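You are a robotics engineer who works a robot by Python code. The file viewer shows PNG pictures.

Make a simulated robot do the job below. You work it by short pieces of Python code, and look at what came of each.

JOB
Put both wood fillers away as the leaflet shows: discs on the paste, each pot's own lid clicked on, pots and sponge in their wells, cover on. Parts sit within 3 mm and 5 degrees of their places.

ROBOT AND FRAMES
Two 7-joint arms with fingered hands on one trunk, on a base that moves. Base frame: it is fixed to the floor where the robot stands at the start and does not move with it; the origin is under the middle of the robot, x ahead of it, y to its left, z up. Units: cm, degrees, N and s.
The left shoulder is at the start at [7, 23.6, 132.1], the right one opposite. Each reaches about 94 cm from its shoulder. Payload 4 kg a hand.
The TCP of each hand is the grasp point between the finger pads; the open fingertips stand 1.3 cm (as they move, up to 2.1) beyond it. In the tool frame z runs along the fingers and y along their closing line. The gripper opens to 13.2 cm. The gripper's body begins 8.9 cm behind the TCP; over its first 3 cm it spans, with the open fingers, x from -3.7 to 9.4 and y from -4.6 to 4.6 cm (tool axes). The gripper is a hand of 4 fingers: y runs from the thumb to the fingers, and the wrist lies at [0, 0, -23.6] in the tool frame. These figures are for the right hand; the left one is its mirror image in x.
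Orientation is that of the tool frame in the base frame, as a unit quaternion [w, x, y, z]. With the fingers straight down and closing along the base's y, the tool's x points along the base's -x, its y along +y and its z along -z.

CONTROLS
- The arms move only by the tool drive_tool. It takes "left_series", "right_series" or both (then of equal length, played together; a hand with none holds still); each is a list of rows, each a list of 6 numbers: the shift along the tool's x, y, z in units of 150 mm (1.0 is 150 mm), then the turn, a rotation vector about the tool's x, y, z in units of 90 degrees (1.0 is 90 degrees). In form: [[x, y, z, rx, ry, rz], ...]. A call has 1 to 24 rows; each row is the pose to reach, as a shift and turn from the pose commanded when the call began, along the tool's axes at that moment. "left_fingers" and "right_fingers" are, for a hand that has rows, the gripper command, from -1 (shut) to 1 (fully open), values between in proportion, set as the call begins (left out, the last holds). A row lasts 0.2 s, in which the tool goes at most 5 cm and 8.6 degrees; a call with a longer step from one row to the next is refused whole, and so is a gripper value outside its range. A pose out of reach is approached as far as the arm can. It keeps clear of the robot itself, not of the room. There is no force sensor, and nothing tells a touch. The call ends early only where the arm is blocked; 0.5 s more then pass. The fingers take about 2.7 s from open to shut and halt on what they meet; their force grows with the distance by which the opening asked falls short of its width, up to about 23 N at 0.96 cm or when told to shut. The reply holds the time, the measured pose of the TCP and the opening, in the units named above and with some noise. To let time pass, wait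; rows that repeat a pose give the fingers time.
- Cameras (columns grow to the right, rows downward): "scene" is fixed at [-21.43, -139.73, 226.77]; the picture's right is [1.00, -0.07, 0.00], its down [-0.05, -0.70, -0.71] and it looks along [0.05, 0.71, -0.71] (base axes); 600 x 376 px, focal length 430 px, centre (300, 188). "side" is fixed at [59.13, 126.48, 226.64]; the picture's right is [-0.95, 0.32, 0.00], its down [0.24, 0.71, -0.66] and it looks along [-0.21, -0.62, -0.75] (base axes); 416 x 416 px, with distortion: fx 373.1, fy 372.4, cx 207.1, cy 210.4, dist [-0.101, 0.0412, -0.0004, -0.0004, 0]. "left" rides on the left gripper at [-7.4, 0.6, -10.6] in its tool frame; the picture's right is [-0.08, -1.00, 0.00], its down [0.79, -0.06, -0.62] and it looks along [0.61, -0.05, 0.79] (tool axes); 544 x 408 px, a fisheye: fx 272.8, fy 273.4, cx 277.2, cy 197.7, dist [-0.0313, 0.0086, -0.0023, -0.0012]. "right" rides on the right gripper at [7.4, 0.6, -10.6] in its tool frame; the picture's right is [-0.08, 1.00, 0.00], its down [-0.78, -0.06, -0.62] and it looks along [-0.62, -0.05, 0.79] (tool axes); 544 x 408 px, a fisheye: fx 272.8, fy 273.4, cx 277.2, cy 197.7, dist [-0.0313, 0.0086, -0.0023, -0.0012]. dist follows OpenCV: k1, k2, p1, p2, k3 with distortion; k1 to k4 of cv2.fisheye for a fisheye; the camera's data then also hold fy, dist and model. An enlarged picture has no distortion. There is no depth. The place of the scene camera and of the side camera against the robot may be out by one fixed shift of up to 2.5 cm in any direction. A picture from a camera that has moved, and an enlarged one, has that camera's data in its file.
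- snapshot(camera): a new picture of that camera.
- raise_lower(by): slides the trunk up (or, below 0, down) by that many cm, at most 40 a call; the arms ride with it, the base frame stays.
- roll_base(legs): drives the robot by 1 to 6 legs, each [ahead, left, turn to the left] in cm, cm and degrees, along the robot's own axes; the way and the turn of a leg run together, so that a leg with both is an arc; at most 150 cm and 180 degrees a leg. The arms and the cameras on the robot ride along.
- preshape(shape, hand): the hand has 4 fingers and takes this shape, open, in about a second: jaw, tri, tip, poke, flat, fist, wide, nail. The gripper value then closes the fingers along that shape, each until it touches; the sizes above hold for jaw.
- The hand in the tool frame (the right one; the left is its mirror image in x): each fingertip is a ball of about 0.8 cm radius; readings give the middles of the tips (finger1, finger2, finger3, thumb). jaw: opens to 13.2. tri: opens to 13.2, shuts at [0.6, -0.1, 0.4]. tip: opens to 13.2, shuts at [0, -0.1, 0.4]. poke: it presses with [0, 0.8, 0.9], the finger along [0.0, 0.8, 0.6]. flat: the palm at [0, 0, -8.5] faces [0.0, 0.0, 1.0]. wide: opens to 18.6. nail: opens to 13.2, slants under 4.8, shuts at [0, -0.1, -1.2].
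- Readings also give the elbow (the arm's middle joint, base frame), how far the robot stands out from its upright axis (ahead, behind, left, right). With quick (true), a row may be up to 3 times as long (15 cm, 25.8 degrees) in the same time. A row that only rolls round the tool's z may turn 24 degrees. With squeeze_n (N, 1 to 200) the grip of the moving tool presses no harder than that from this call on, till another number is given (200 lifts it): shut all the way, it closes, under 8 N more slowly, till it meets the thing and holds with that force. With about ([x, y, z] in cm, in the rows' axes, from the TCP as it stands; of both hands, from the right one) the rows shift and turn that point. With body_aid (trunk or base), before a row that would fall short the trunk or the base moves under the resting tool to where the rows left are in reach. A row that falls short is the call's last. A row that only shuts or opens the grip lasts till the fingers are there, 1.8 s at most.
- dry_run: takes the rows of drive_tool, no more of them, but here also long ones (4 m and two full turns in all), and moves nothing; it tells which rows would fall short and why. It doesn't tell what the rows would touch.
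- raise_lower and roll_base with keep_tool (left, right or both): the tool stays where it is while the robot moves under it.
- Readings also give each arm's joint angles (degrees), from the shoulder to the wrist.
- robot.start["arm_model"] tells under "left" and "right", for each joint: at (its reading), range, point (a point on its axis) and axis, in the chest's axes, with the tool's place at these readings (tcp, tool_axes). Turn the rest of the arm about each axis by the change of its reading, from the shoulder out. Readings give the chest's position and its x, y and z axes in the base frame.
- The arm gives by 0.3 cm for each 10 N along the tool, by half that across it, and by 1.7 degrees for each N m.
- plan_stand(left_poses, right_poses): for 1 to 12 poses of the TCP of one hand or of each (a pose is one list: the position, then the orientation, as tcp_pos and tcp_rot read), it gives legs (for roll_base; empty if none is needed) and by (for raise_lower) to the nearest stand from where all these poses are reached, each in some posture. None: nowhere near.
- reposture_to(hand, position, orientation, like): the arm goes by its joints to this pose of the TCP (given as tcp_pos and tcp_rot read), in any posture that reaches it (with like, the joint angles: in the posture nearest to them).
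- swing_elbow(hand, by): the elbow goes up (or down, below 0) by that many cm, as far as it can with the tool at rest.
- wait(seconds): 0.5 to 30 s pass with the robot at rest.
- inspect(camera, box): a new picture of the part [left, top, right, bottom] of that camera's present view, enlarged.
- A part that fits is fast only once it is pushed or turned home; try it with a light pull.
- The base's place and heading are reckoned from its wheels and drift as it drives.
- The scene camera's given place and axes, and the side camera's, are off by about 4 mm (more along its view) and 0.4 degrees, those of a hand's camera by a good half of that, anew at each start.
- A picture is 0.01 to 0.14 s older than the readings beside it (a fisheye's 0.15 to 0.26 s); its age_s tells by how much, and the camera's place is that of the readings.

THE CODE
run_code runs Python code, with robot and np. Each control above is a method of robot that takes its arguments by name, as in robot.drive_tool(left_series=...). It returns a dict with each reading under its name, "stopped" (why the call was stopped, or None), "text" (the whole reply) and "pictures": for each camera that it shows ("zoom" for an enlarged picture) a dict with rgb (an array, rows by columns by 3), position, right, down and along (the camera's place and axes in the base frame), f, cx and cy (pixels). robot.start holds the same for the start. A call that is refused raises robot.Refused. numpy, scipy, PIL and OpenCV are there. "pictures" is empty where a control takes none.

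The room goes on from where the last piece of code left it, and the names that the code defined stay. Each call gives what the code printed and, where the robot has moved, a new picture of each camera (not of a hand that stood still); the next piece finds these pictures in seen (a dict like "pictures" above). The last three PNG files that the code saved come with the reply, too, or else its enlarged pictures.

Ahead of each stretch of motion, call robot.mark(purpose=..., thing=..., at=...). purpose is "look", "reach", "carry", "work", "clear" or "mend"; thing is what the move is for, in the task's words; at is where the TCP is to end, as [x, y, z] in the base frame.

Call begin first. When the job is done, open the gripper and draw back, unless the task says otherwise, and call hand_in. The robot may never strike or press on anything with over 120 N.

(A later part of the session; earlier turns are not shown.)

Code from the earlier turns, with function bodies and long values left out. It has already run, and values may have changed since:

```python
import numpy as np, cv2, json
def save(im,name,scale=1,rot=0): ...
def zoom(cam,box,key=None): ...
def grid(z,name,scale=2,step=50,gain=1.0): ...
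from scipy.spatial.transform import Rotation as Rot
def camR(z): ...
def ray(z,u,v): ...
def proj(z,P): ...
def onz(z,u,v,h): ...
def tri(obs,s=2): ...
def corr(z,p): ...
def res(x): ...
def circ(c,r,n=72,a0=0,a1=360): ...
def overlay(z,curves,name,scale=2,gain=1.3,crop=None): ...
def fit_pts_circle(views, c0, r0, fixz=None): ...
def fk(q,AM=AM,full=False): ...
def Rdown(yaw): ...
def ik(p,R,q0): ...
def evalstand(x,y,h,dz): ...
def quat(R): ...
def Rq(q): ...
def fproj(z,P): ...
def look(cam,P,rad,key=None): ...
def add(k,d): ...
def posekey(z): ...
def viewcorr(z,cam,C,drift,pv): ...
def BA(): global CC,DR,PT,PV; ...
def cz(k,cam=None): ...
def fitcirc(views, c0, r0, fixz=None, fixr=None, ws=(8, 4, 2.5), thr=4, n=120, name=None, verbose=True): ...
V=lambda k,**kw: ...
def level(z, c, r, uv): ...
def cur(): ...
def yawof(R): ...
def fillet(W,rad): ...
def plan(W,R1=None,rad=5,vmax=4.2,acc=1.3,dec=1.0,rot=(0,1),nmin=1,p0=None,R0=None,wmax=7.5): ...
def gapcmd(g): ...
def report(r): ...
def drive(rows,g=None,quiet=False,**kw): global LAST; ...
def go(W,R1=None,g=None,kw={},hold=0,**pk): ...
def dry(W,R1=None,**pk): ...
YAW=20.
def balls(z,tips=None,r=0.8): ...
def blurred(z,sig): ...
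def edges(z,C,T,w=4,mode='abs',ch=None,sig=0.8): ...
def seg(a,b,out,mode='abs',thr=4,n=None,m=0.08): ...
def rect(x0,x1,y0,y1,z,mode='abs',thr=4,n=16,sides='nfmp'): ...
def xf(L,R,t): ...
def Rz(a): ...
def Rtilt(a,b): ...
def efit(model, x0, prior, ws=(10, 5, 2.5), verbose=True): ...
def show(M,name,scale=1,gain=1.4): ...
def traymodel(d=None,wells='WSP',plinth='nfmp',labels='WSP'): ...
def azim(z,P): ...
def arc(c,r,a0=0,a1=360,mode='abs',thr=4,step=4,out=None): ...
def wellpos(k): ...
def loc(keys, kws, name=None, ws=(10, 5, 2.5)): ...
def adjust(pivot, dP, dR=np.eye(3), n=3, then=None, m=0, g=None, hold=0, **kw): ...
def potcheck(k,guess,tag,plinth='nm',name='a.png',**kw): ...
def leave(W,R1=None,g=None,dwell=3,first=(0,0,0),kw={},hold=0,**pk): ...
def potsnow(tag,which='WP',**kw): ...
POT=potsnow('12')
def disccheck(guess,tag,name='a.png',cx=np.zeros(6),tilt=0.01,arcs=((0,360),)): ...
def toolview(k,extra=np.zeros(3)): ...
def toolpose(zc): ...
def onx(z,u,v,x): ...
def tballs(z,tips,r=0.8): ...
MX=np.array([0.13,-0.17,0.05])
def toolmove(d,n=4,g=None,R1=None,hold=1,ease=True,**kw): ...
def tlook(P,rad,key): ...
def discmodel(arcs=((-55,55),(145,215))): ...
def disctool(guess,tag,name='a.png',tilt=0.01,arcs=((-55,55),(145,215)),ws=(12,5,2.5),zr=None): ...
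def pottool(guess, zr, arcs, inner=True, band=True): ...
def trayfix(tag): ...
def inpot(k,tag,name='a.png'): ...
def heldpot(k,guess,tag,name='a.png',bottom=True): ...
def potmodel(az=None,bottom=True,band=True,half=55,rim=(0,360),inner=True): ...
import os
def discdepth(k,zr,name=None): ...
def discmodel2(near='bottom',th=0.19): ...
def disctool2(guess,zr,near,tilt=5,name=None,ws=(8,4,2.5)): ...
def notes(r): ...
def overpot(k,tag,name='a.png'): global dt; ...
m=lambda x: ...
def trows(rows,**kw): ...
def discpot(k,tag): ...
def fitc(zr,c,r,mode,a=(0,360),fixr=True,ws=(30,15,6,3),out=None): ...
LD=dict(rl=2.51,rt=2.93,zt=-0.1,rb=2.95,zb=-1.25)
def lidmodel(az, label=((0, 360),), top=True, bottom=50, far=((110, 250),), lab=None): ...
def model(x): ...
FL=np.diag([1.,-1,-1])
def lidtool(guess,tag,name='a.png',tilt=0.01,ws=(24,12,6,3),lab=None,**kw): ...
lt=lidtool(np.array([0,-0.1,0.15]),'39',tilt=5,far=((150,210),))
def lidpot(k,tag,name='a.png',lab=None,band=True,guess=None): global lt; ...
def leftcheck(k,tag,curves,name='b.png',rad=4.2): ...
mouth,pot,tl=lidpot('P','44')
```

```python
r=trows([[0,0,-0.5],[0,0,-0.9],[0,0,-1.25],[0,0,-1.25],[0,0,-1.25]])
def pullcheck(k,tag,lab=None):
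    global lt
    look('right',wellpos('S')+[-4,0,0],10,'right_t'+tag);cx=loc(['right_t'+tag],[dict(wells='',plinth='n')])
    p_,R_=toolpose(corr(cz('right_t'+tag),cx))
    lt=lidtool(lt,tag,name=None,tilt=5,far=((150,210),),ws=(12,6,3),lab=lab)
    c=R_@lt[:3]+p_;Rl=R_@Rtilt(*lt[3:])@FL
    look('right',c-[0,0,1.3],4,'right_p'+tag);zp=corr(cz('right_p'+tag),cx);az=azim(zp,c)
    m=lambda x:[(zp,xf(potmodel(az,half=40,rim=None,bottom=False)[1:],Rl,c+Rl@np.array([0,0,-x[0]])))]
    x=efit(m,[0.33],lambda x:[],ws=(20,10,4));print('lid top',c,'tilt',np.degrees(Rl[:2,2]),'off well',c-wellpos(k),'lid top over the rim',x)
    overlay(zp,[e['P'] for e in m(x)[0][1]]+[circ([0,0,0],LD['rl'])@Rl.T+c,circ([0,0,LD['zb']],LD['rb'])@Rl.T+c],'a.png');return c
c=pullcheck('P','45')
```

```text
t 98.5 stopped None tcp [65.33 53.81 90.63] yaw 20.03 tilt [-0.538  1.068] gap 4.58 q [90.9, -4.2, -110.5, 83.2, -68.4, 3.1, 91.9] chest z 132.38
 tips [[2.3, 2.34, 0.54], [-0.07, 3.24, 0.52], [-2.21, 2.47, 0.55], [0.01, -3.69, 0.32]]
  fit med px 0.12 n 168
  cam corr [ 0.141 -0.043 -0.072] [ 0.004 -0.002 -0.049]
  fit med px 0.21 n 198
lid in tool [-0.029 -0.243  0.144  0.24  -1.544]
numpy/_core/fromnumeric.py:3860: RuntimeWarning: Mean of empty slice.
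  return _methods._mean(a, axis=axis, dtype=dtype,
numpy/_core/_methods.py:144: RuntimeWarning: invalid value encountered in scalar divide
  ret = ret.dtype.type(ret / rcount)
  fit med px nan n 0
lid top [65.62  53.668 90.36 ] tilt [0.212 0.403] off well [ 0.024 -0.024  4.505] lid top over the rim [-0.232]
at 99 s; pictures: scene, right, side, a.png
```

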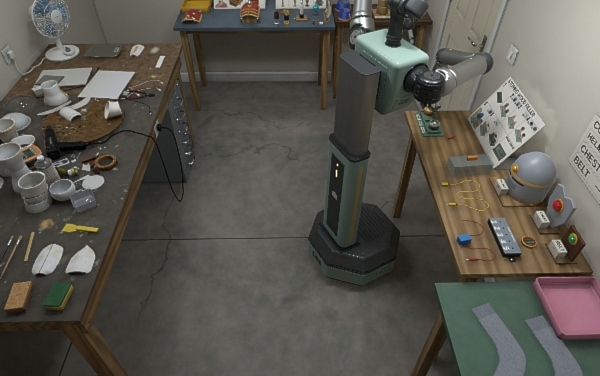

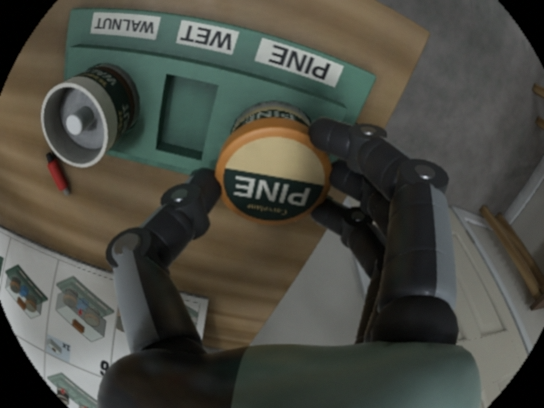

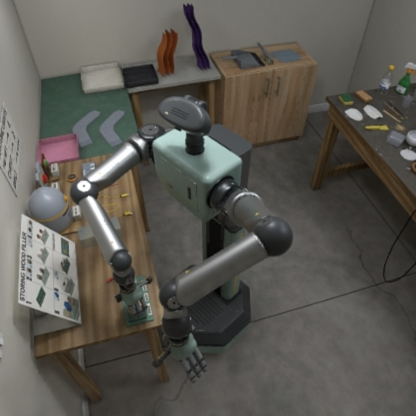

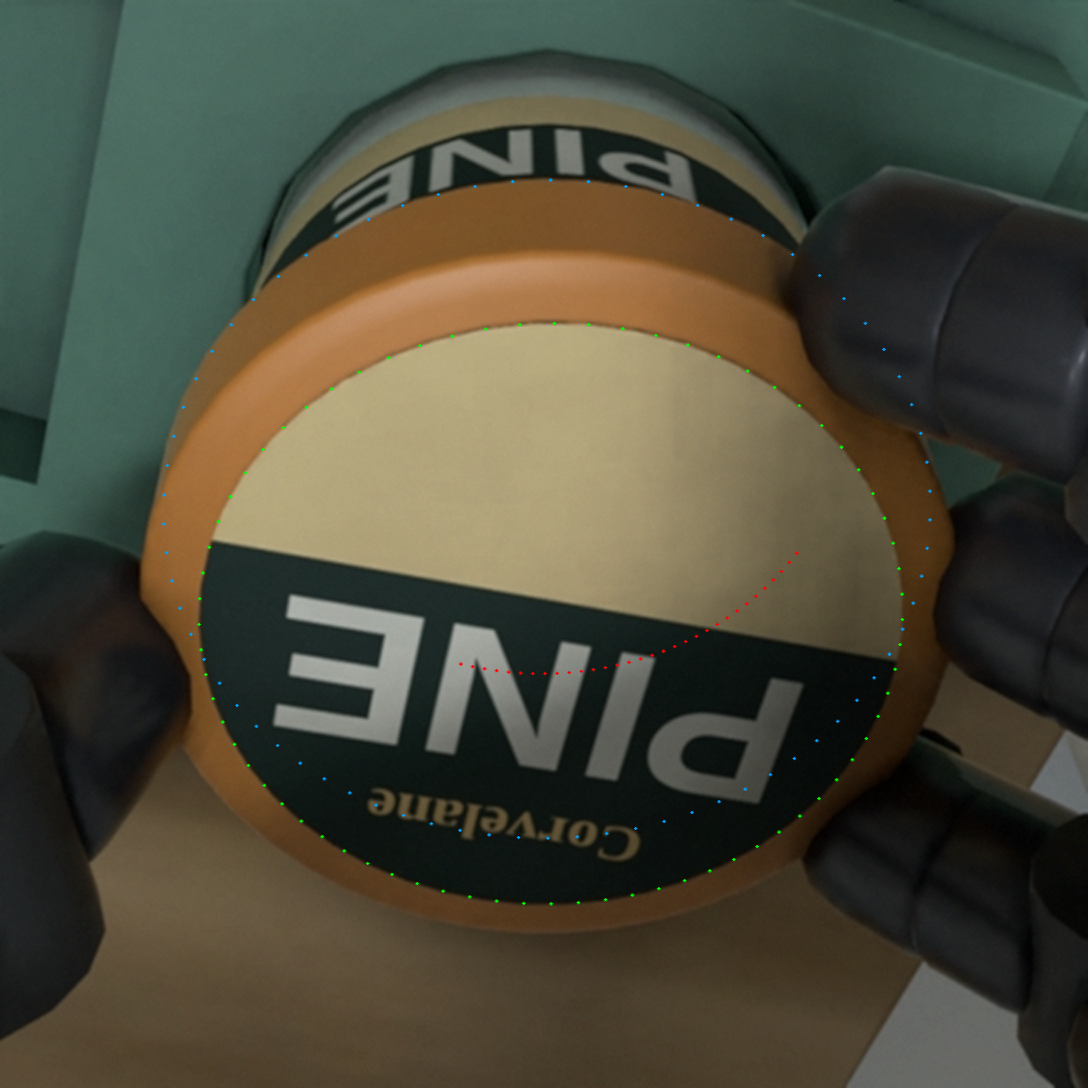

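```python
def pullcheck(k,tag,lab=None):
    global lt
    look('right',wellpos('S')+[-4,0,0],10,'right_t'+tag);cx=loc(['right_t'+tag],[dict(wells='',plinth='n')])
    p_,R_=toolpose(corr(cz('right_t'+tag),cx))
    lt=lidtool(lt,tag,name=None,tilt=5,far=((150,210),),ws=(12,6,3),lab=lab)
    c=R_@lt[:3]+p_;Rl=R_@Rtilt(*lt[3:])@FL
    look('right',c-[0,0,1.3],4,'right_p'+tag);zp=corr(cz('right_p'+tag),cx)
    m=lambda x:[(zp,xf(potmodel(0,half=40,rim=None,bottom=False)[1:],Rl,c+Rl@np.array([0,0,-x[0]])))]
    x=efit(m,[0.33],lambda x:[],ws=(20,10,4));print('lid top',c,'tilt',np.degrees(Rl[:2,2]),'off well',c-wellpos(k),'lid top over the rim',x)
    overlay(zp,[e['P'] for e in m(x)[0][1]]+[circ([0,0,0],LD['rl'])@Rl.T+c,circ([0,0,LD['zb']],LD['rb'])@Rl.T+c],'a.png');return c
c=pullcheck('P','45');os.remove('a.png')
r=trows([[0,0,0.25],[0,0,0.4]])
zw=cz('right_LW27')
LABW=[1,0.3,-0.5]
m=lambda x:[(zw,xf(lidmodel(azim(zw,x),lab=LABW,bottom=0),np.eye(3),x))]
lw=efit(m,[82.7,-35.6,85.2],lambda x:(x[2:]-85.2)/0.05,ws=(40,20,10,4));print(lw);show(m(lw),'b.png')
p,R=cur();R1=Rdown(YAW);tgt=np.array([lw[0],lw[1],90.5])
W=[[p[0],p[1],96.5],[75,8,97.5],[75.5,-20,97],[tgt[0],tgt[1],95],tgt]
pos=dry(W,R1,rad=[4,20,12,4],vmax=4.9,acc=1.6,dec=1.3);print(pos.round(1))
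```

```text
fit med px 0.12 n 168
  cam corr [ 0.141 -0.043 -0.072] [ 0.003 -0.001 -0.048]
  fit med px 0.20 n 197
lid in tool [-0.026 -0.241  0.136  0.251 -1.504]
  fit med px 0.13 n 32
lid top [65.616 53.667 90.367] tilt [0.235 0.368] off well [ 0.02  -0.024  4.513] lid top over the rim [0.298]
t 99.4 stopped None tcp [65.37 53.73 90.28] yaw 19.92 tilt [-0.424  1.089] gap 4.59 q [90.5, -4.1, -110.7, 83.2, -68.1, 2.7, 91.8] chest z 132.39
 tips [[2.3, 2.34, 0.54], [0.03, 3.16, 0.49], [-2.25, 2.35, 0.52], [0.01, -3.69, 0.32]]
  fit med px 0.32 n 200
[ 82.041 -35.647  85.14 ]
24 rows
right hand would fall short: row 14, 15, 16, 17, 18, 19, 20, 21, 22, 23, 24 (row 14: joint 5 at its end (1 is at the shoulder); short by 1.6 cm and 0.0 degrees; another posture of the arm reaches the last pose; with body_aid the robot looks for a place from which the rows are in reach)
right fingertips at the last pose, as now bent (base frame): [[79.2, -34.2, 90.0], [81.1, -32.6, 90.0], [83.6, -32.7, 90.0], [83.5, -39.1, 90.2]]
[[ 65.4  53.7  91.2]
 [ 65.4  53.6  93.6]
 [ 65.9  51.2  96.4]
 [ 66.9  46.5  96.7]
 [ 67.9  41.8  96.8]
 [ 68.9  37.1  96.9]
 [ 69.9  32.4  97. ]
 [ 70.8  27.7  97.1]
 [ 71.8  23.   97.2]
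 [ 72.7  18.3  97.2]
 [ 73.4  13.6  97.3]
 [ 74.1   8.8  97.3]
 [ 74.6   4.   97.3]
 [ 75.   -0.8  97.3]
 [ 75.2  -5.6  97.3]
 [ 75.4 -10.4  97.2]
 [ 75.7 -15.2  97. ]
 [ 76.4 -19.9  96.7]
 [ 77.6 -24.6  96.4]
 [ 79.3 -29.   95.8]
 [ 81.  -33.1  95.2]
 [ 81.9 -35.3  93.2]
 [ 82.  -35.6  91.2]
 [ 82.  -35.6  90.5]]
at 99 s; pictures: scene, right, side, b.png
```

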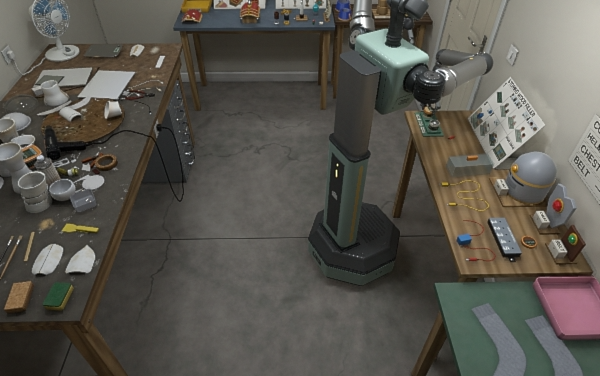

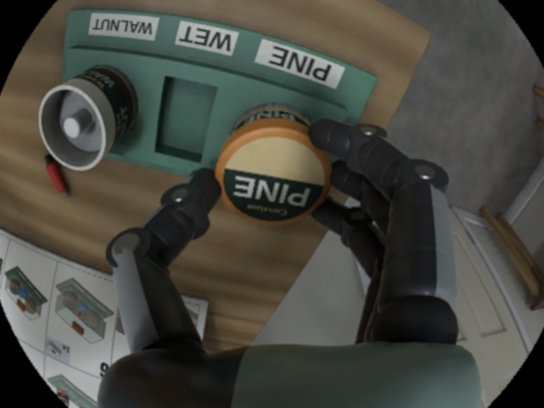

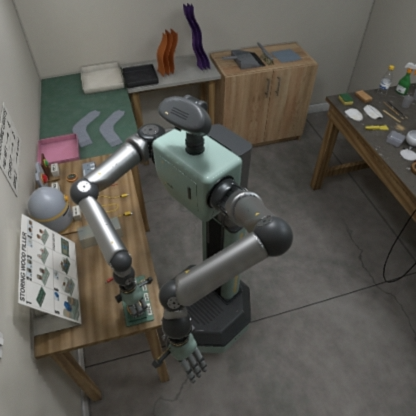

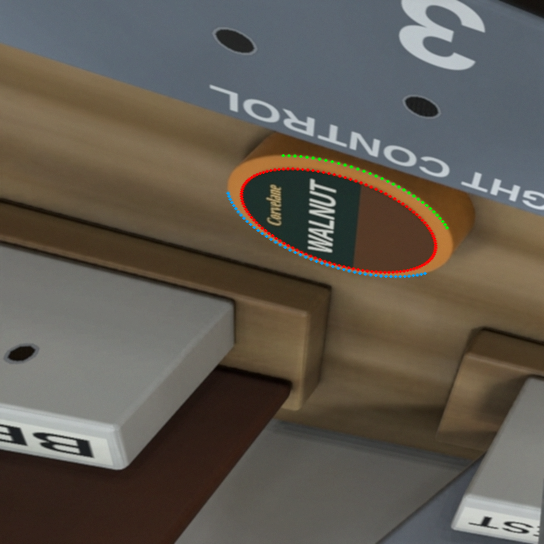

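```python
def plan2(W,R1,lean=None,**pk):
    rows,pos=plan(W,R1,**pk)
    if lean is not None:
        p0,R0=cur();rv,c,w=lean;out=[]
        for row,P in zip(rows,pos):
            s=max(0,1-abs(P[1]-c)/w);s=s*s*(3-2*s)
            Rr=Rot.from_rotvec(np.radians(rv)*s).as_matrix()@R0@Rot.from_rotvec(row[3:]*np.pi/2).as_matrix()
            out.append(np.r_[row[:3],Rot.from_matrix(R0.T@Rr).as_rotvec()/(np.pi/2)])
        rows=np.array(out)
    return rows,pos
def dry2(W,R1,**k):
    rows,pos=plan2(W,R1,**k);t=robot.dry_run(right_series=rows[:24].tolist())['text'].split('\n')[0];print(len(rows),t[:170]);return rows,pos
K=dict(vmax=4.9,acc=1.6,dec=1.3)
for name,W,rad in [('low',[[p[0],p[1],95.5],[75,8,96],[75,-12,92.5],[tgt[0],tgt[1],92.5],tgt],[4,12,10,2]),
               ('near',[[p[0],p[1],95.5],[70,8,96],[70,-14,93],[tgt[0],tgt[1],93],tgt],[4,12,12,2]),
               ('far',[[p[0],p[1],95.5],[77,12,96],[75,-12,93],[tgt[0],tgt[1],93],tgt],[4,12,10,2])]:
    for lean in (None,([8,-4,0],-3,35),([12,-6,0],-3,35)):
        print(name,lean,end=' ');dry2(W,R1,rad=rad,lean=lean,**K)
```

```text
low None 23 every row is in reach
low ([8, -4, 0], -3, 35) 23 every row is in reach
low ([12, -6, 0], -3, 35) 23 every row is in reach
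near None 24 every row is in reach
near ([8, -4, 0], -3, 35) 24 every row is in reach
near ([12, -6, 0], -3, 35) 24 every row is in reach
far None 24 every row is in reach
far ([8, -4, 0], -3, 35) 24 every row is in reach
far ([12, -6, 0], -3, 35) 24 every row is in reach
at 99 s; pictures: scene, side
```

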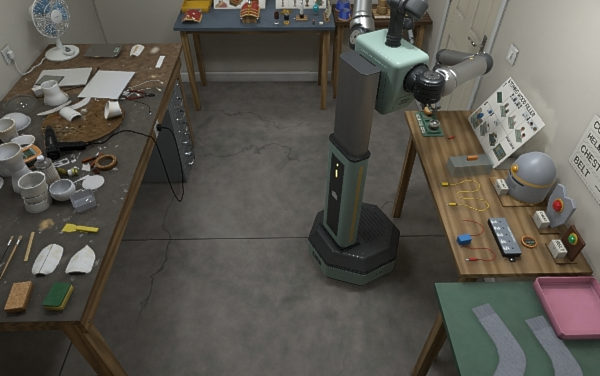

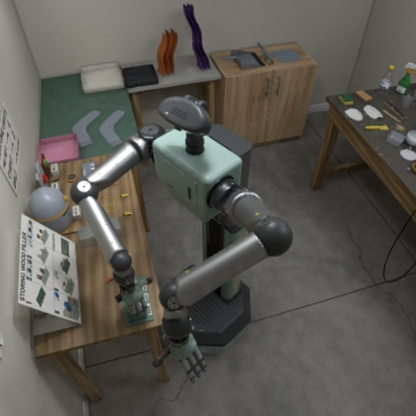

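```python
robot.mark(purpose='clear',thing='pine lid',at=[65.4,53.7,95.5])
r=drive(np.zeros((1,6)),g=7.8)
p,R=cur()
W=[[p[0],p[1],96],[74.5,6,96.6],[75,-12,93],[tgt[0],tgt[1],93],tgt]
rows,pos=dry2(W,R1,rad=[4,10,10,2],lean=([9,-4,0],-3,35),**K);print(pos[8:18].round(1))
if len(rows)<=24:
    robot.mark(purpose='reach',thing='walnut lid',at=[tgt[0],tgt[1],85.3])
    r=drive(rows);notes(r)
    p_,R_=toolpose(cz(robot.snapshot(camera='right')['pictures']['right']));g0=R_.T@(lw-p_);print(g0)
    if abs(g0[1])<3: lt=lidtool(g0,'46',lab=LABW,ws=(50,25,12,6,3))
```

```text
t 101.0 stopped None tcp [65.35 53.72 90.23] yaw 19.92 tilt [-0.557  1.182] gap 7.88 q [90.5, -4.1, -110.7, 83.1, -68.1, 2.8, 91.7] chest z 132.39
 tips [[2.33, 4.61, 0.44], [-0.02, 4.67, 0.47], [-2.27, 4.71, 0.5], [-0.01, -5.16, 0.31]]
24 every row is in reach
[[ 71.2  23.2  96.4]
 [ 72.1  18.6  96.4]
 [ 73.   13.9  96.5]
 [ 73.7   9.3  96.3]
 [ 74.3   4.6  96. ]
 [ 74.6  -0.1  95.3]
 [ 74.8  -4.7  94.5]
 [ 75.2  -9.4  93.8]
 [ 76.  -14.   93.3]
 [ 77.  -18.6  93. ]]
t 106.9 stopped None tcp [ 82.25 -35.58  90.97] yaw 20.15 tilt [ 0.02  -0.113] gap 7.88 q [75.4, 91.8, -101.3, 54.4, -68.5, 15.1, -30.8] chest z 132.36
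 tips [[2.29, 4.72, 0.51], [-0.02, 4.67, 0.47], [-2.27, 4.71, 0.5], [0.03, -4.89, 0.29]]
['right_elbow: [57.73, -22.84, 131.46]']
[0.414 0.104 5.758]
  fit med px 0.16 n 233
lid in tool [ 0.369 -0.08   5.651 -0.     0.   ]
at 107 s; pictures: scene, right, side, a.png
```

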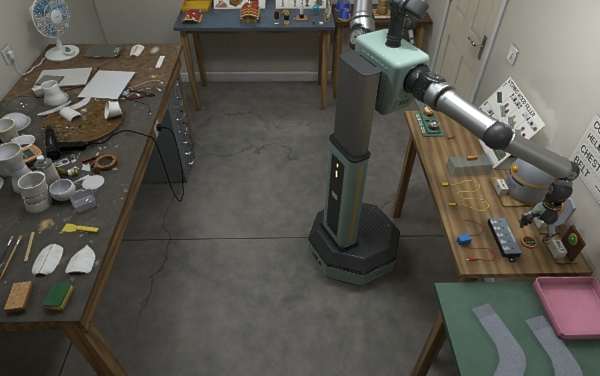

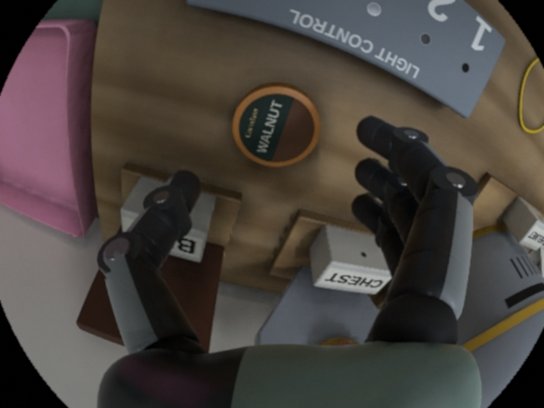

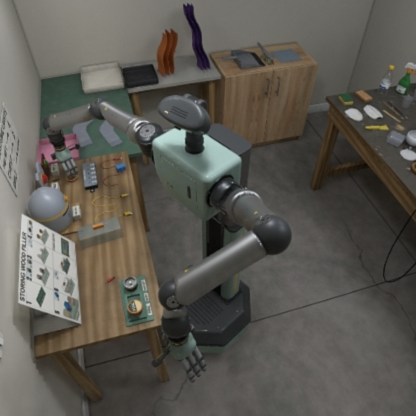

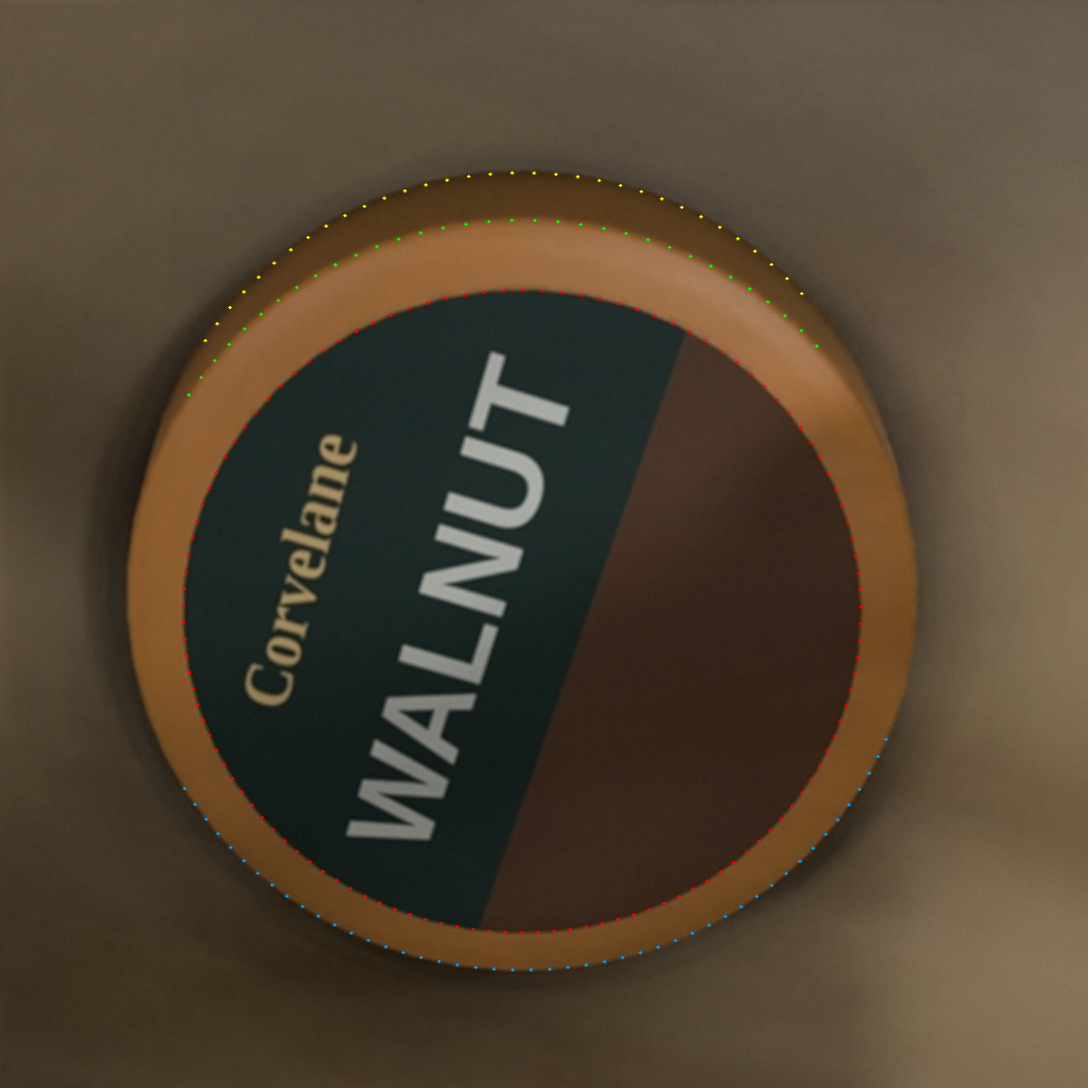

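```python
def fray(z,u,v):
    a,b=(u-z['cx'])/z['f'],(v-z['cy'])/z['fy'];td=np.hypot(a,b);k=z['dist'];th=td
    for _ in range(20): th=td/(1+k[0]*th**2+k[1]*th**4+k[2]*th**6+k[3]*th**8)
    return z['position'],camR(z)@np.array([np.sin(th)*a/td,np.sin(th)*b/td,np.cos(th)])
z0=toolview(seen['right'],MX);E=[]
for uv in ((300,40),(400,82),(470,115)):
    o,d=fray(z0,*uv);E.append(o+d*(lt[2]-1.75-o[2])/d[2]-[lt[0],lt[1],0])
print(np.array(E));e=(E[2]-E[0])[:2];e/=np.linalg.norm(e)
clear=abs(e[0]*(5.6-E[0][1])-e[1]*(2.3-E[0][0]))-1.0;print('room for finger 1',clear)
assert clear>0.4
p,R=cur();d=lt[:3]-[0,-0.1,0.12];tgt=p+R@d
r=go([tgt+[0,0,3],tgt],Rdown(YAW),g=7.4,rad=2.5,vmax=1.8,acc=0.8,dec=0.4,hold=2);notes(r)
lt=lidtool(np.array([0,-0.1,0.12]),'47',lab=LABW,ws=(40,20,10,6,3))
```

```text
[[ 5.964  1.654  3.901]
 [ 3.643  7.385  3.901]
 [ 1.839 13.243  3.901]]
room for finger 1 1.1283626802965752
t 108.8 stopped None tcp [ 81.92 -35.54  85.48] yaw 20.15 tilt [-0.133  0.093] gap 7.33 q [67.0, 87.6, -107.2, 52.5, -55.7, 22.4, -24.2] chest z 132.37
 tips [[2.35, 4.48, 0.51], [-0.02, 4.49, 0.44], [-2.3, 4.52, 0.47], [0.08, -4.6, 0.4]]
['right_elbow: [59.34, -22.32, 129.93]']
  fit med px 0.19 n 233
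lid in tool [ 0.031 -0.408  0.193 -0.    -0.   ]
at 109 s; pictures: scene, right, side, a.png
```

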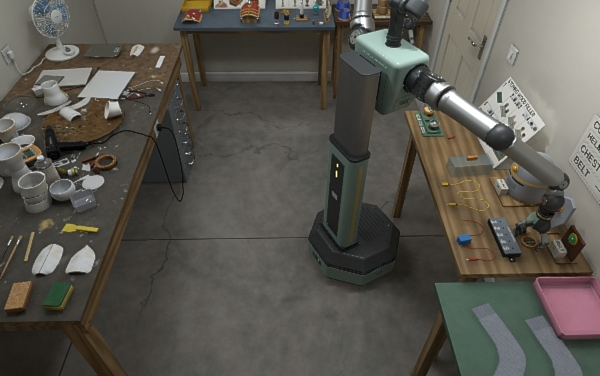

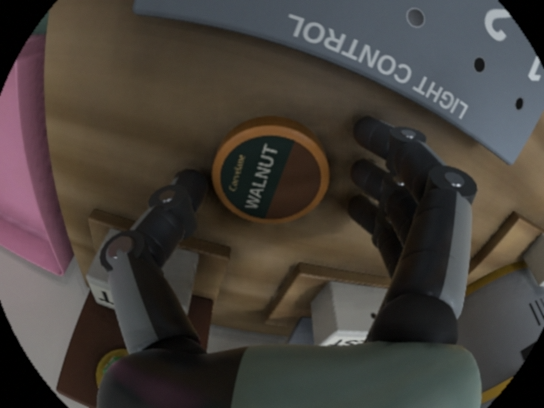

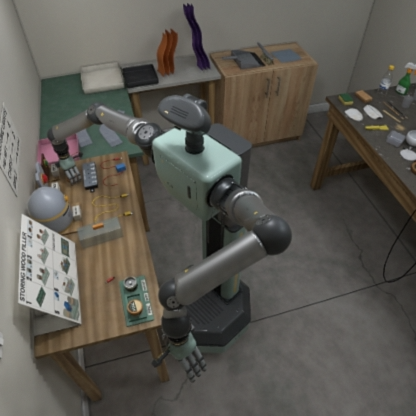

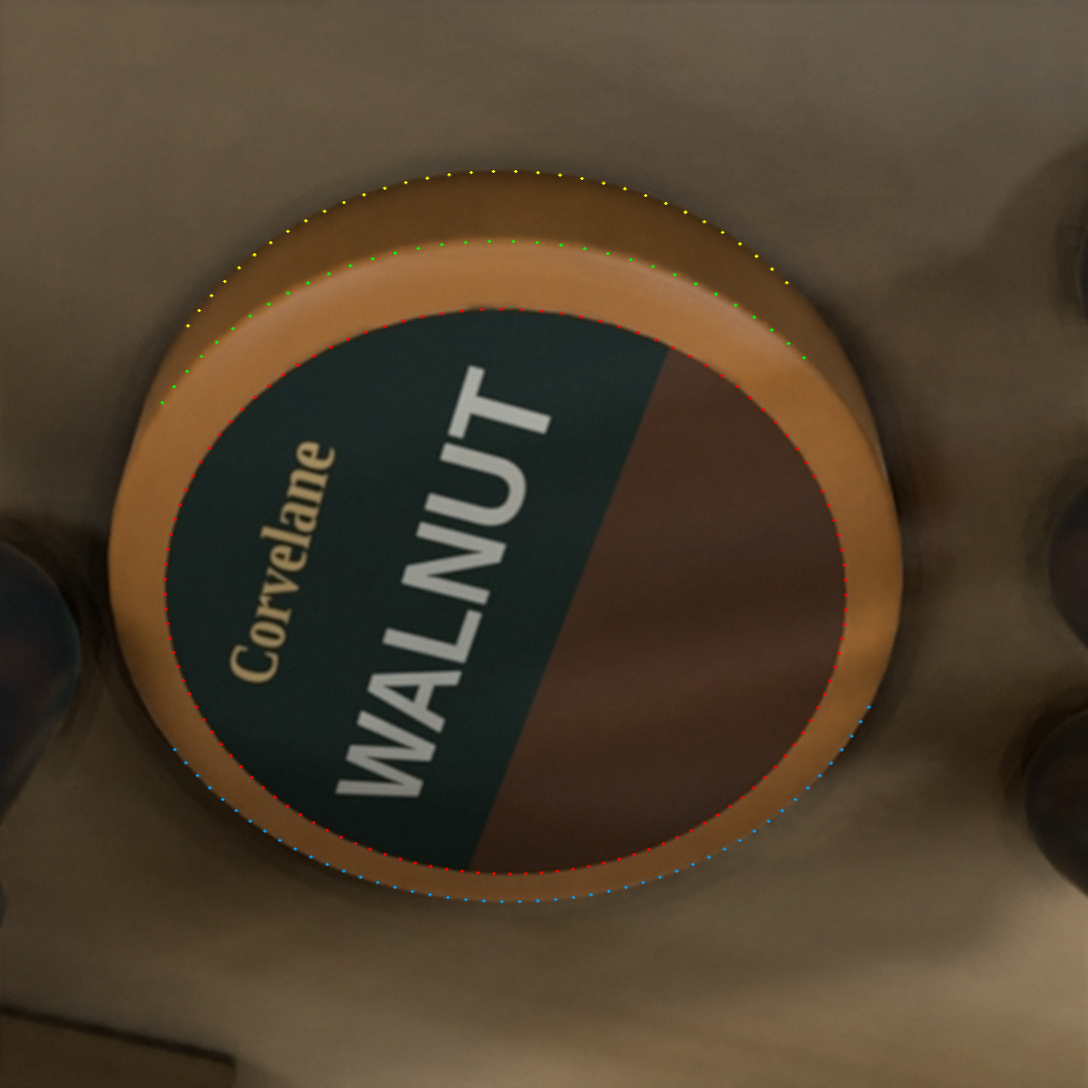

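```python
r=trows([[0.02,-0.22,0.04]]*6,g=0,squeeze_n=14)
robot.mark(purpose='carry',thing='walnut lid',at=[65.0,42.0,90.2])
r=trows([[0,0,-z] for z in (0.2,0.7,1.4,2.0,2.0)])
lt=lidtool(np.array([0,-0.2,0.15]),'48',tilt=5,far=((150,210),),lab=LABW)
p,R=cur();R1=Rdown(YAW)@Rtilt(*lt[3:]).T
tgt=POT['W']+[0,0,0.8+1.29]-R1@lt[:3];print(tgt)
W=[[p[0],p[1],92.5],[75,-12,93],[74.5,6,96.8],[tgt[0],tgt[1],95],tgt]
rows,pos=dry2(W,R1,rad=[3,10,10,3],lean=([7,-3,0],-3,32),vmax=4.6,acc=1.4,dec=0.9);print(pos.round(1))
```

```text
t 110.5 stopped None tcp [ 82.01 -35.71  85.43] yaw 20.15 tilt [-0.02   0.113] gap 5.26 q [66.8, 87.2, -107.3, 51.6, -55.6, 22.9, -24.5] chest z 132.42
 tips [[2.35, 3.28, 0.47], [-0.02, 3.61, 0.49], [-2.23, 3.11, 0.47], [-0.07, -3.77, 0.44]]
t 111.7 stopped None tcp [ 82.06 -35.91  87.06] yaw 20.15 tilt [-0.113 -0.02 ] gap 4.71 q [69.0, 88.7, -105.1, 52.3, -59.6, 20.7, -26.9] chest z 132.46
 tips [[2.35, 2.76, 0.55], [0.0, 3.54, 0.54], [-2.33, 2.35, 0.49], [-0.03, -3.59, 0.29]]
  fit med px 0.26 n 204
lid in tool [ 0.226 -0.003  0.142 -0.157 -1.623]
[65.259 41.958 92.   ]
23 every row is in reach
[[ 82.1 -35.9  87.9]
 [ 82.1 -35.9  90. ]
 [ 81.4 -33.8  92.5]
 [ 80.2 -29.5  92.6]
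 [ 78.9 -25.1  92.7]
 [ 77.6 -20.7  92.8]
 [ 76.5 -16.3  93. ]
 [ 75.6 -11.8  93.5]
 [ 75.   -7.4  94.1]
 [ 74.7  -2.9  94.9]
 [ 74.5   1.6  95.7]
 [ 73.9   6.1  96.2]
 [ 73.2  10.6  96.4]
 [ 72.2  15.   96.3]
 [ 71.   19.5  96.1]
 [ 69.9  23.9  95.9]
 [ 68.8  28.3  95.7]
 [ 67.6  32.7  95.5]
 [ 66.6  36.6  95.3]
 [ 65.8  39.7  95.1]
 [ 65.4  41.5  93.9]
 [ 65.3  41.9  92.5]
 [ 65.3  42.   92. ]]
at 112 s; pictures: scene, right, side, a.png
```

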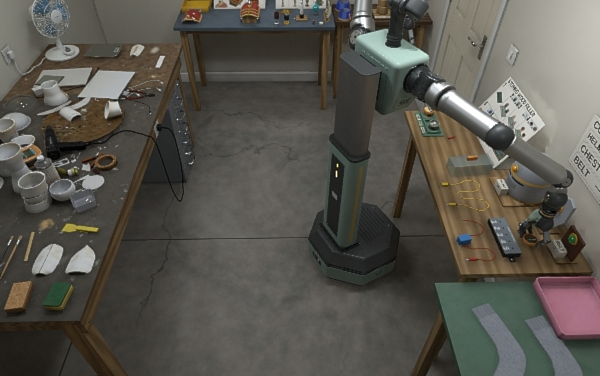

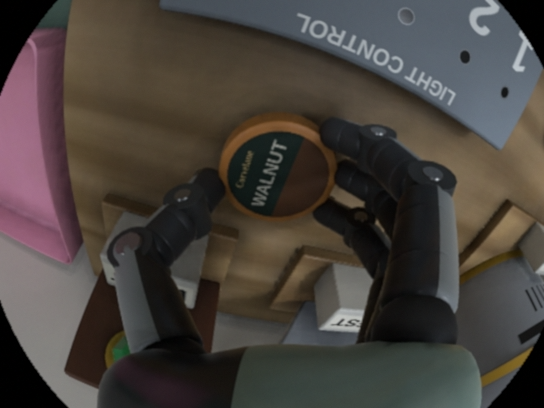

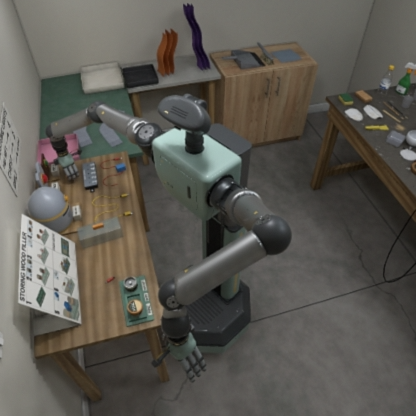

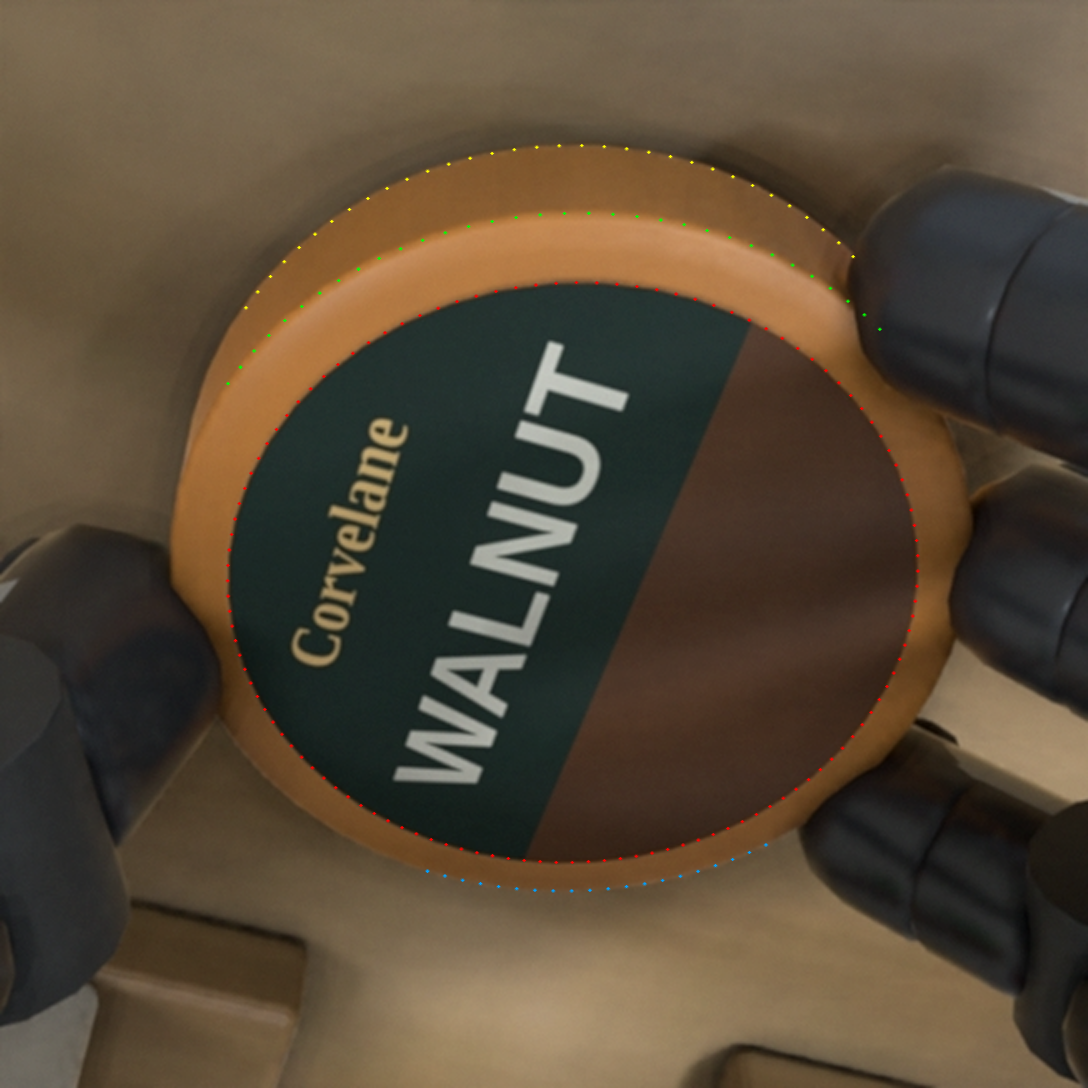

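```python
r=drive(np.vstack([rows,rows[-1:]]));notes(r)
if np.linalg.norm(cur()[0]-tgt)<2: mouth,pot,tl=lidpot('W','49',lab=LABW)
```

```text
t 117.6 stopped None tcp [65.39 41.88 92.11] yaw 19.81 tilt [-0.615  1.521] gap 4.69 q [92.9, 14.9, -109.7, 109.2, -69.4, -3.9, 97.3] chest z 132.38
 tips [[2.35, 2.76, 0.55], [0.0, 3.54, 0.54], [-2.26, 2.31, 0.48], [-0.03, -3.59, 0.29]]
['right_elbow: [75.86, 16.34, 133.12]']
  fit med px 0.12 n 168
  cam corr [0.019 0.109 0.078] [0.003 0.018 0.015]
  fit med px 0.29 n 202
lid in tool [ 0.231 -0.041  0.157 -0.425 -1.427]
  fit med px 0.17 n 72
pot [65.036 41.892 89.769] off well [ 0.011 -0.158  3.915]
lid top [65.398 42.014 92.03 ] tilt [-0.317 -0.339] mouth-rim [0.369 0.13  0.971] top-rim [0.362 0.123 2.261]
at 118 s; pictures: scene, right, side, a.png
```

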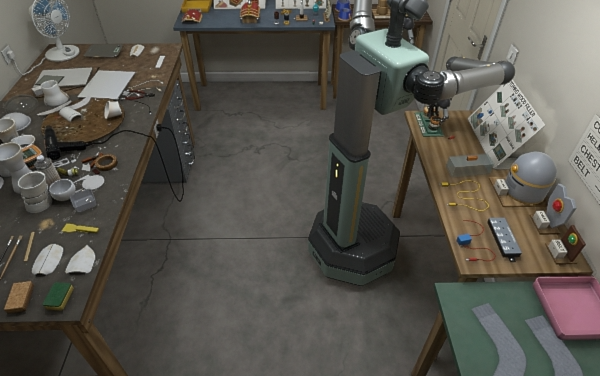

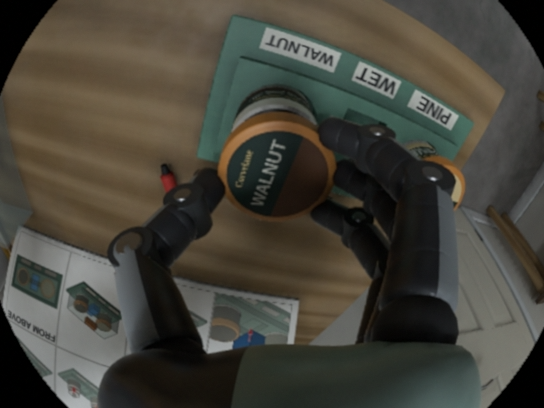

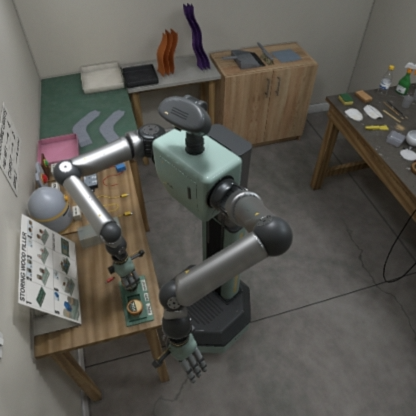

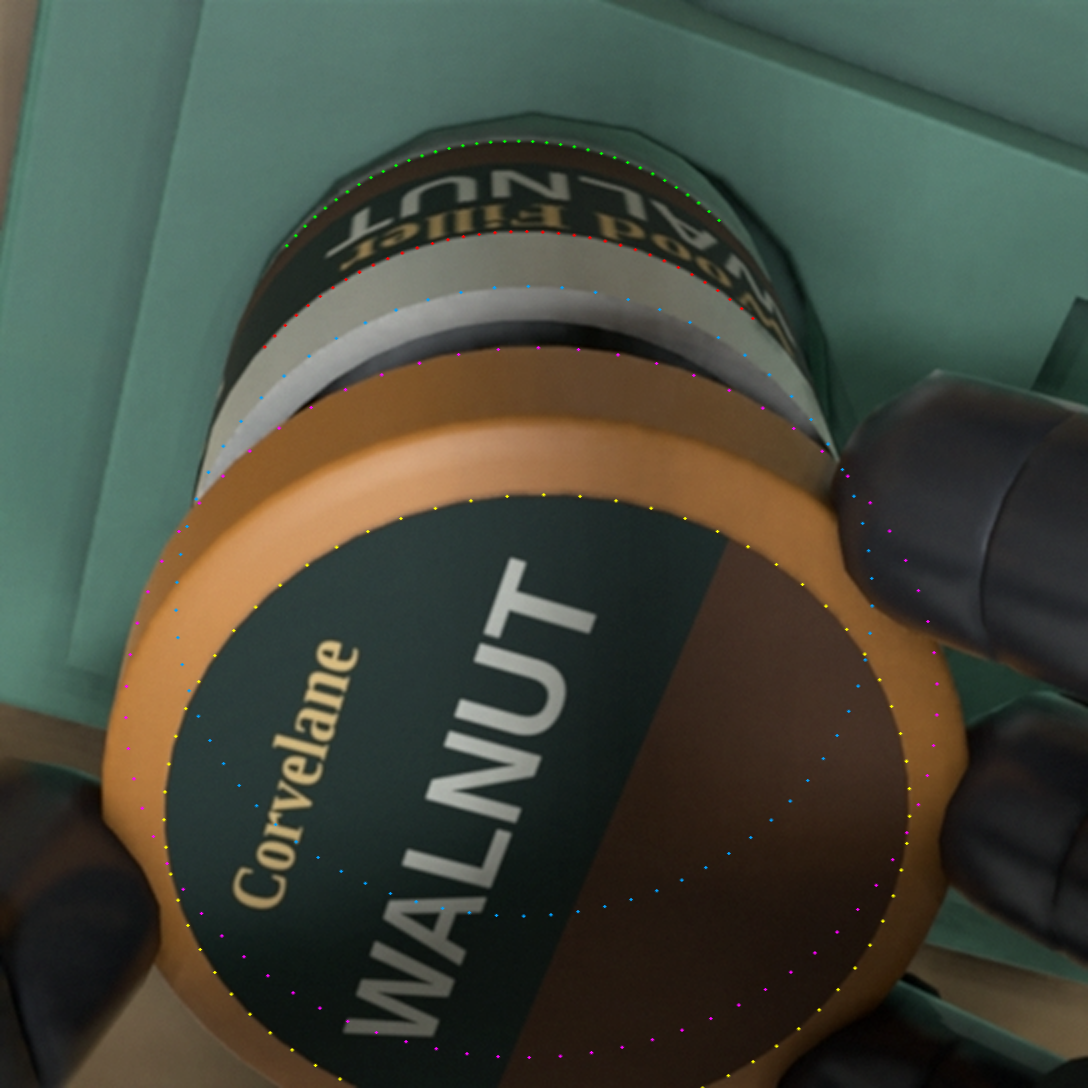

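```python
d=pot-mouth;d[2]=-0.73;d[:2]*=0.92
r=adjust(mouth,d,Rtilt(0.25,0.25),n=3,hold=2)
mouth,pot,tl=lidpot('W','50',lab=LABW)
d=pot-mouth
if np.linalg.norm(d[:2])<0.2:
    h=-d[2];d[2]=-min(0.1,h/2);d[:2]*=0.8
    r=adjust(mouth,d,n=1,then=[0,0,-(h+0.35+d[2])],m=2,hold=2)
    mouth,pot,tl=lidpot('W','51',lab=LABW)
```

```text
t 118.7 stopped None tcp [65.08 41.79 91.4 ] yaw 19.81 tilt [-0.615  1.521] gap 4.69 q [92.1, 14.8, -110.2, 109.6, -69.1, -5.0, 97.7] chest z 132.38
 tips [[2.35, 2.76, 0.55], [-0.05, 3.43, 0.48], [-2.33, 2.33, 0.47], [-0.03, -3.59, 0.29]]
  fit med px 0.12 n 168
  cam corr [ 0.157 -0.019 -0.117] [ 0.006 -0.029 -0.05 ]
  fit med px 0.24 n 203
lid in tool [ 0.226 -0.044  0.16  -0.333 -1.394]
  fit med px 0.16 n 67
pot [65.035 41.884 89.769] off well [ 0.011 -0.166  3.915]
lid top [65.03  41.731 91.287] tilt [-0.255 -0.348] mouth-rim [-0.    -0.146  0.228] top-rim [-0.006 -0.153  1.518]
t 119.8 stopped None tcp [65.02 41.92 90.9 ] yaw 19.81 tilt [-0.615  1.521] gap 4.69 q [91.4, 14.4, -110.5, 108.7, -68.7, -5.5, 97.2] chest z 132.38
 tips [[2.35, 2.76, 0.55], [-0.05, 3.43, 0.48], [-2.33, 2.33, 0.47], [-0.03, -3.59, 0.29]]
  fit med px 0.11 n 168
  cam corr [ 0.095 -0.07  -0.022] [ 0.012 -0.004 -0.052]
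  fit med px 0.24 n 202
lid in tool [ 0.227 -0.044  0.16  -0.193 -1.394]
  fit med px 0.22 n 58
pot [65.036 41.891 89.769] off well [ 0.011 -0.159  3.915]
lid top [65.074 41.884 90.677] tilt [-0.112 -0.212] mouth-rim [ 0.041 -0.002 -0.382] top-rim [ 0.039 -0.007  0.908]
at 120 s; pictures: scene, right, side, a.png
```

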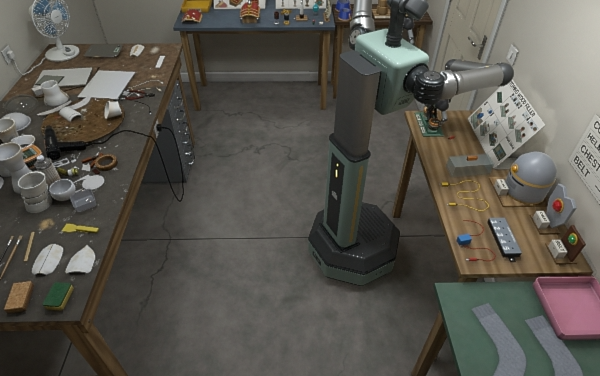

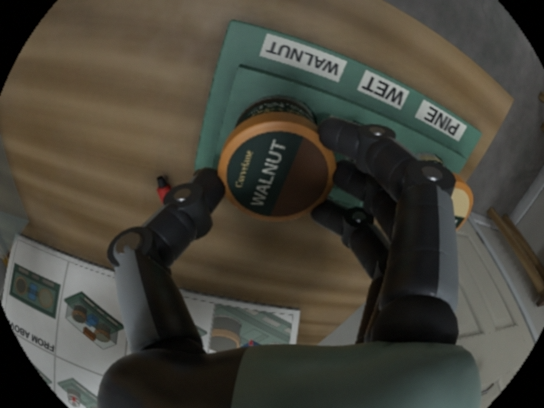

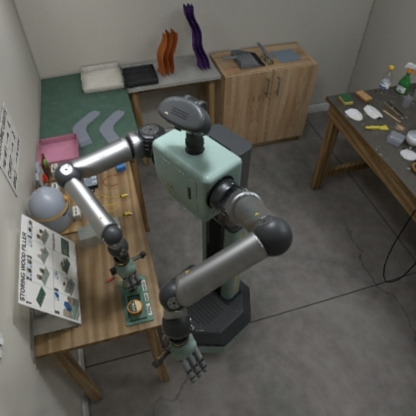

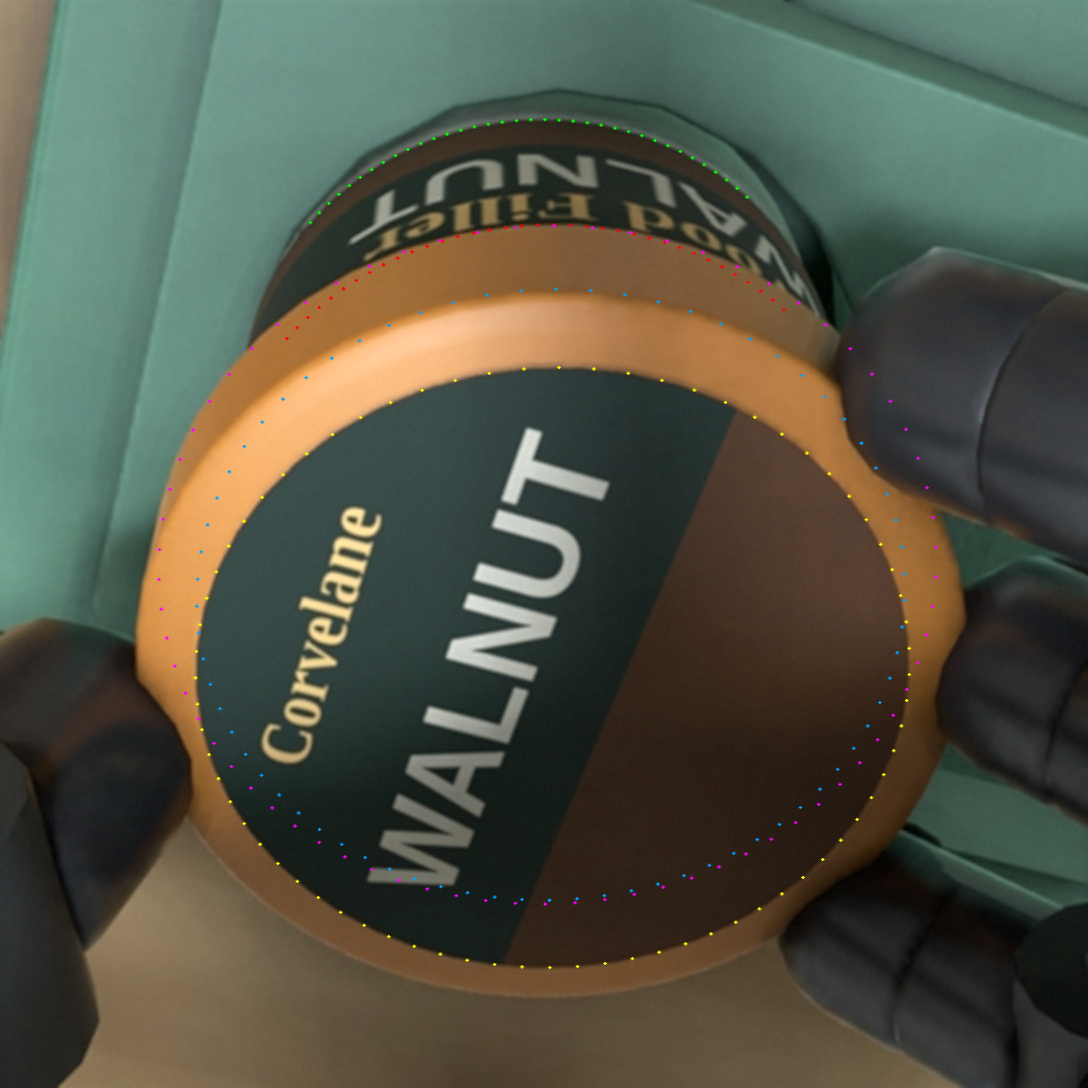

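```python
robot.mark(purpose='work',thing='walnut lid',at=[65.0,42.05,90.2])
r=adjust(mouth,[-0.04,0.14,-0.2],n=1,then=[0,0,-1.35],m=5,hold=2,g=0,squeeze_n=22)
mouth,pot,tl=lidpot('W','52',lab=LABW,name='b.png')
top=mouth[2]+1.29-pot[2]
if top<0.42:
    r=trows([[0,0,-0.5],[0,0,-0.9],[0,0,-1.3],[0,0,-1.3],[0,0,-1.3]])
    c=pullcheck('W','53',lab=LABW)
```

```text
t 121.5 stopped None tcp [65.04 42.15 90.14] yaw 20.03 tilt [-0.783  1.141] gap 4.71 q [90.5, 13.8, -110.9, 107.3, -68.4, -5.7, 96.3] chest z 132.34
 tips [[2.27, 2.66, 0.54], [0.03, 3.39, 0.4], [-2.25, 2.18, 0.42], [-0.03, -3.59, 0.29]]
  fit med px 0.13 n 168
  cam corr [ 0.073  0.    -0.038] [ 0.015 -0.007 -0.037]
  fit med px 0.28 n 202
lid in tool [ 0.249 -0.097 -0.03  -0.124 -1.371]
  fit med px 0.11 n 36
pot [64.965 41.955 89.769] off well [-0.06  -0.095  3.915]
lid top [64.954 41.951 90.116] tilt [ 0.181 -0.04 ] mouth-rim [-0.015 -0.003 -0.943] top-rim [-0.011 -0.004  0.347]
t 122.8 stopped None tcp [65.04 42.15 90.5 ] yaw 19.92 tilt [-1.047  1.328] gap 4.64 q [90.8, 14.1, -110.4, 107.8, -68.8, -5.2, 96.6] chest z 132.39
 tips [[2.27, 2.66, 0.54], [0.03, 3.39, 0.4], [-2.31, 2.28, 0.45], [-0.04, -3.54, 0.28]]
  fit med px 0.14 n 168
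  cam corr [ 0.001 -0.004  0.024] [ 0.019 -0.027  0.028]
  fit med px 0.25 n 202
lid in tool [ 0.25  -0.091  0.128 -0.322 -0.673]
  fit med px 0.13 n 32
lid top [64.97  42.044 90.413] tilt [ 0.392 -0.788] off well [-0.055 -0.005  4.558] lid top over the rim [0.286]
at 123 s; pictures: scene, right, side, b.png, a.png
```

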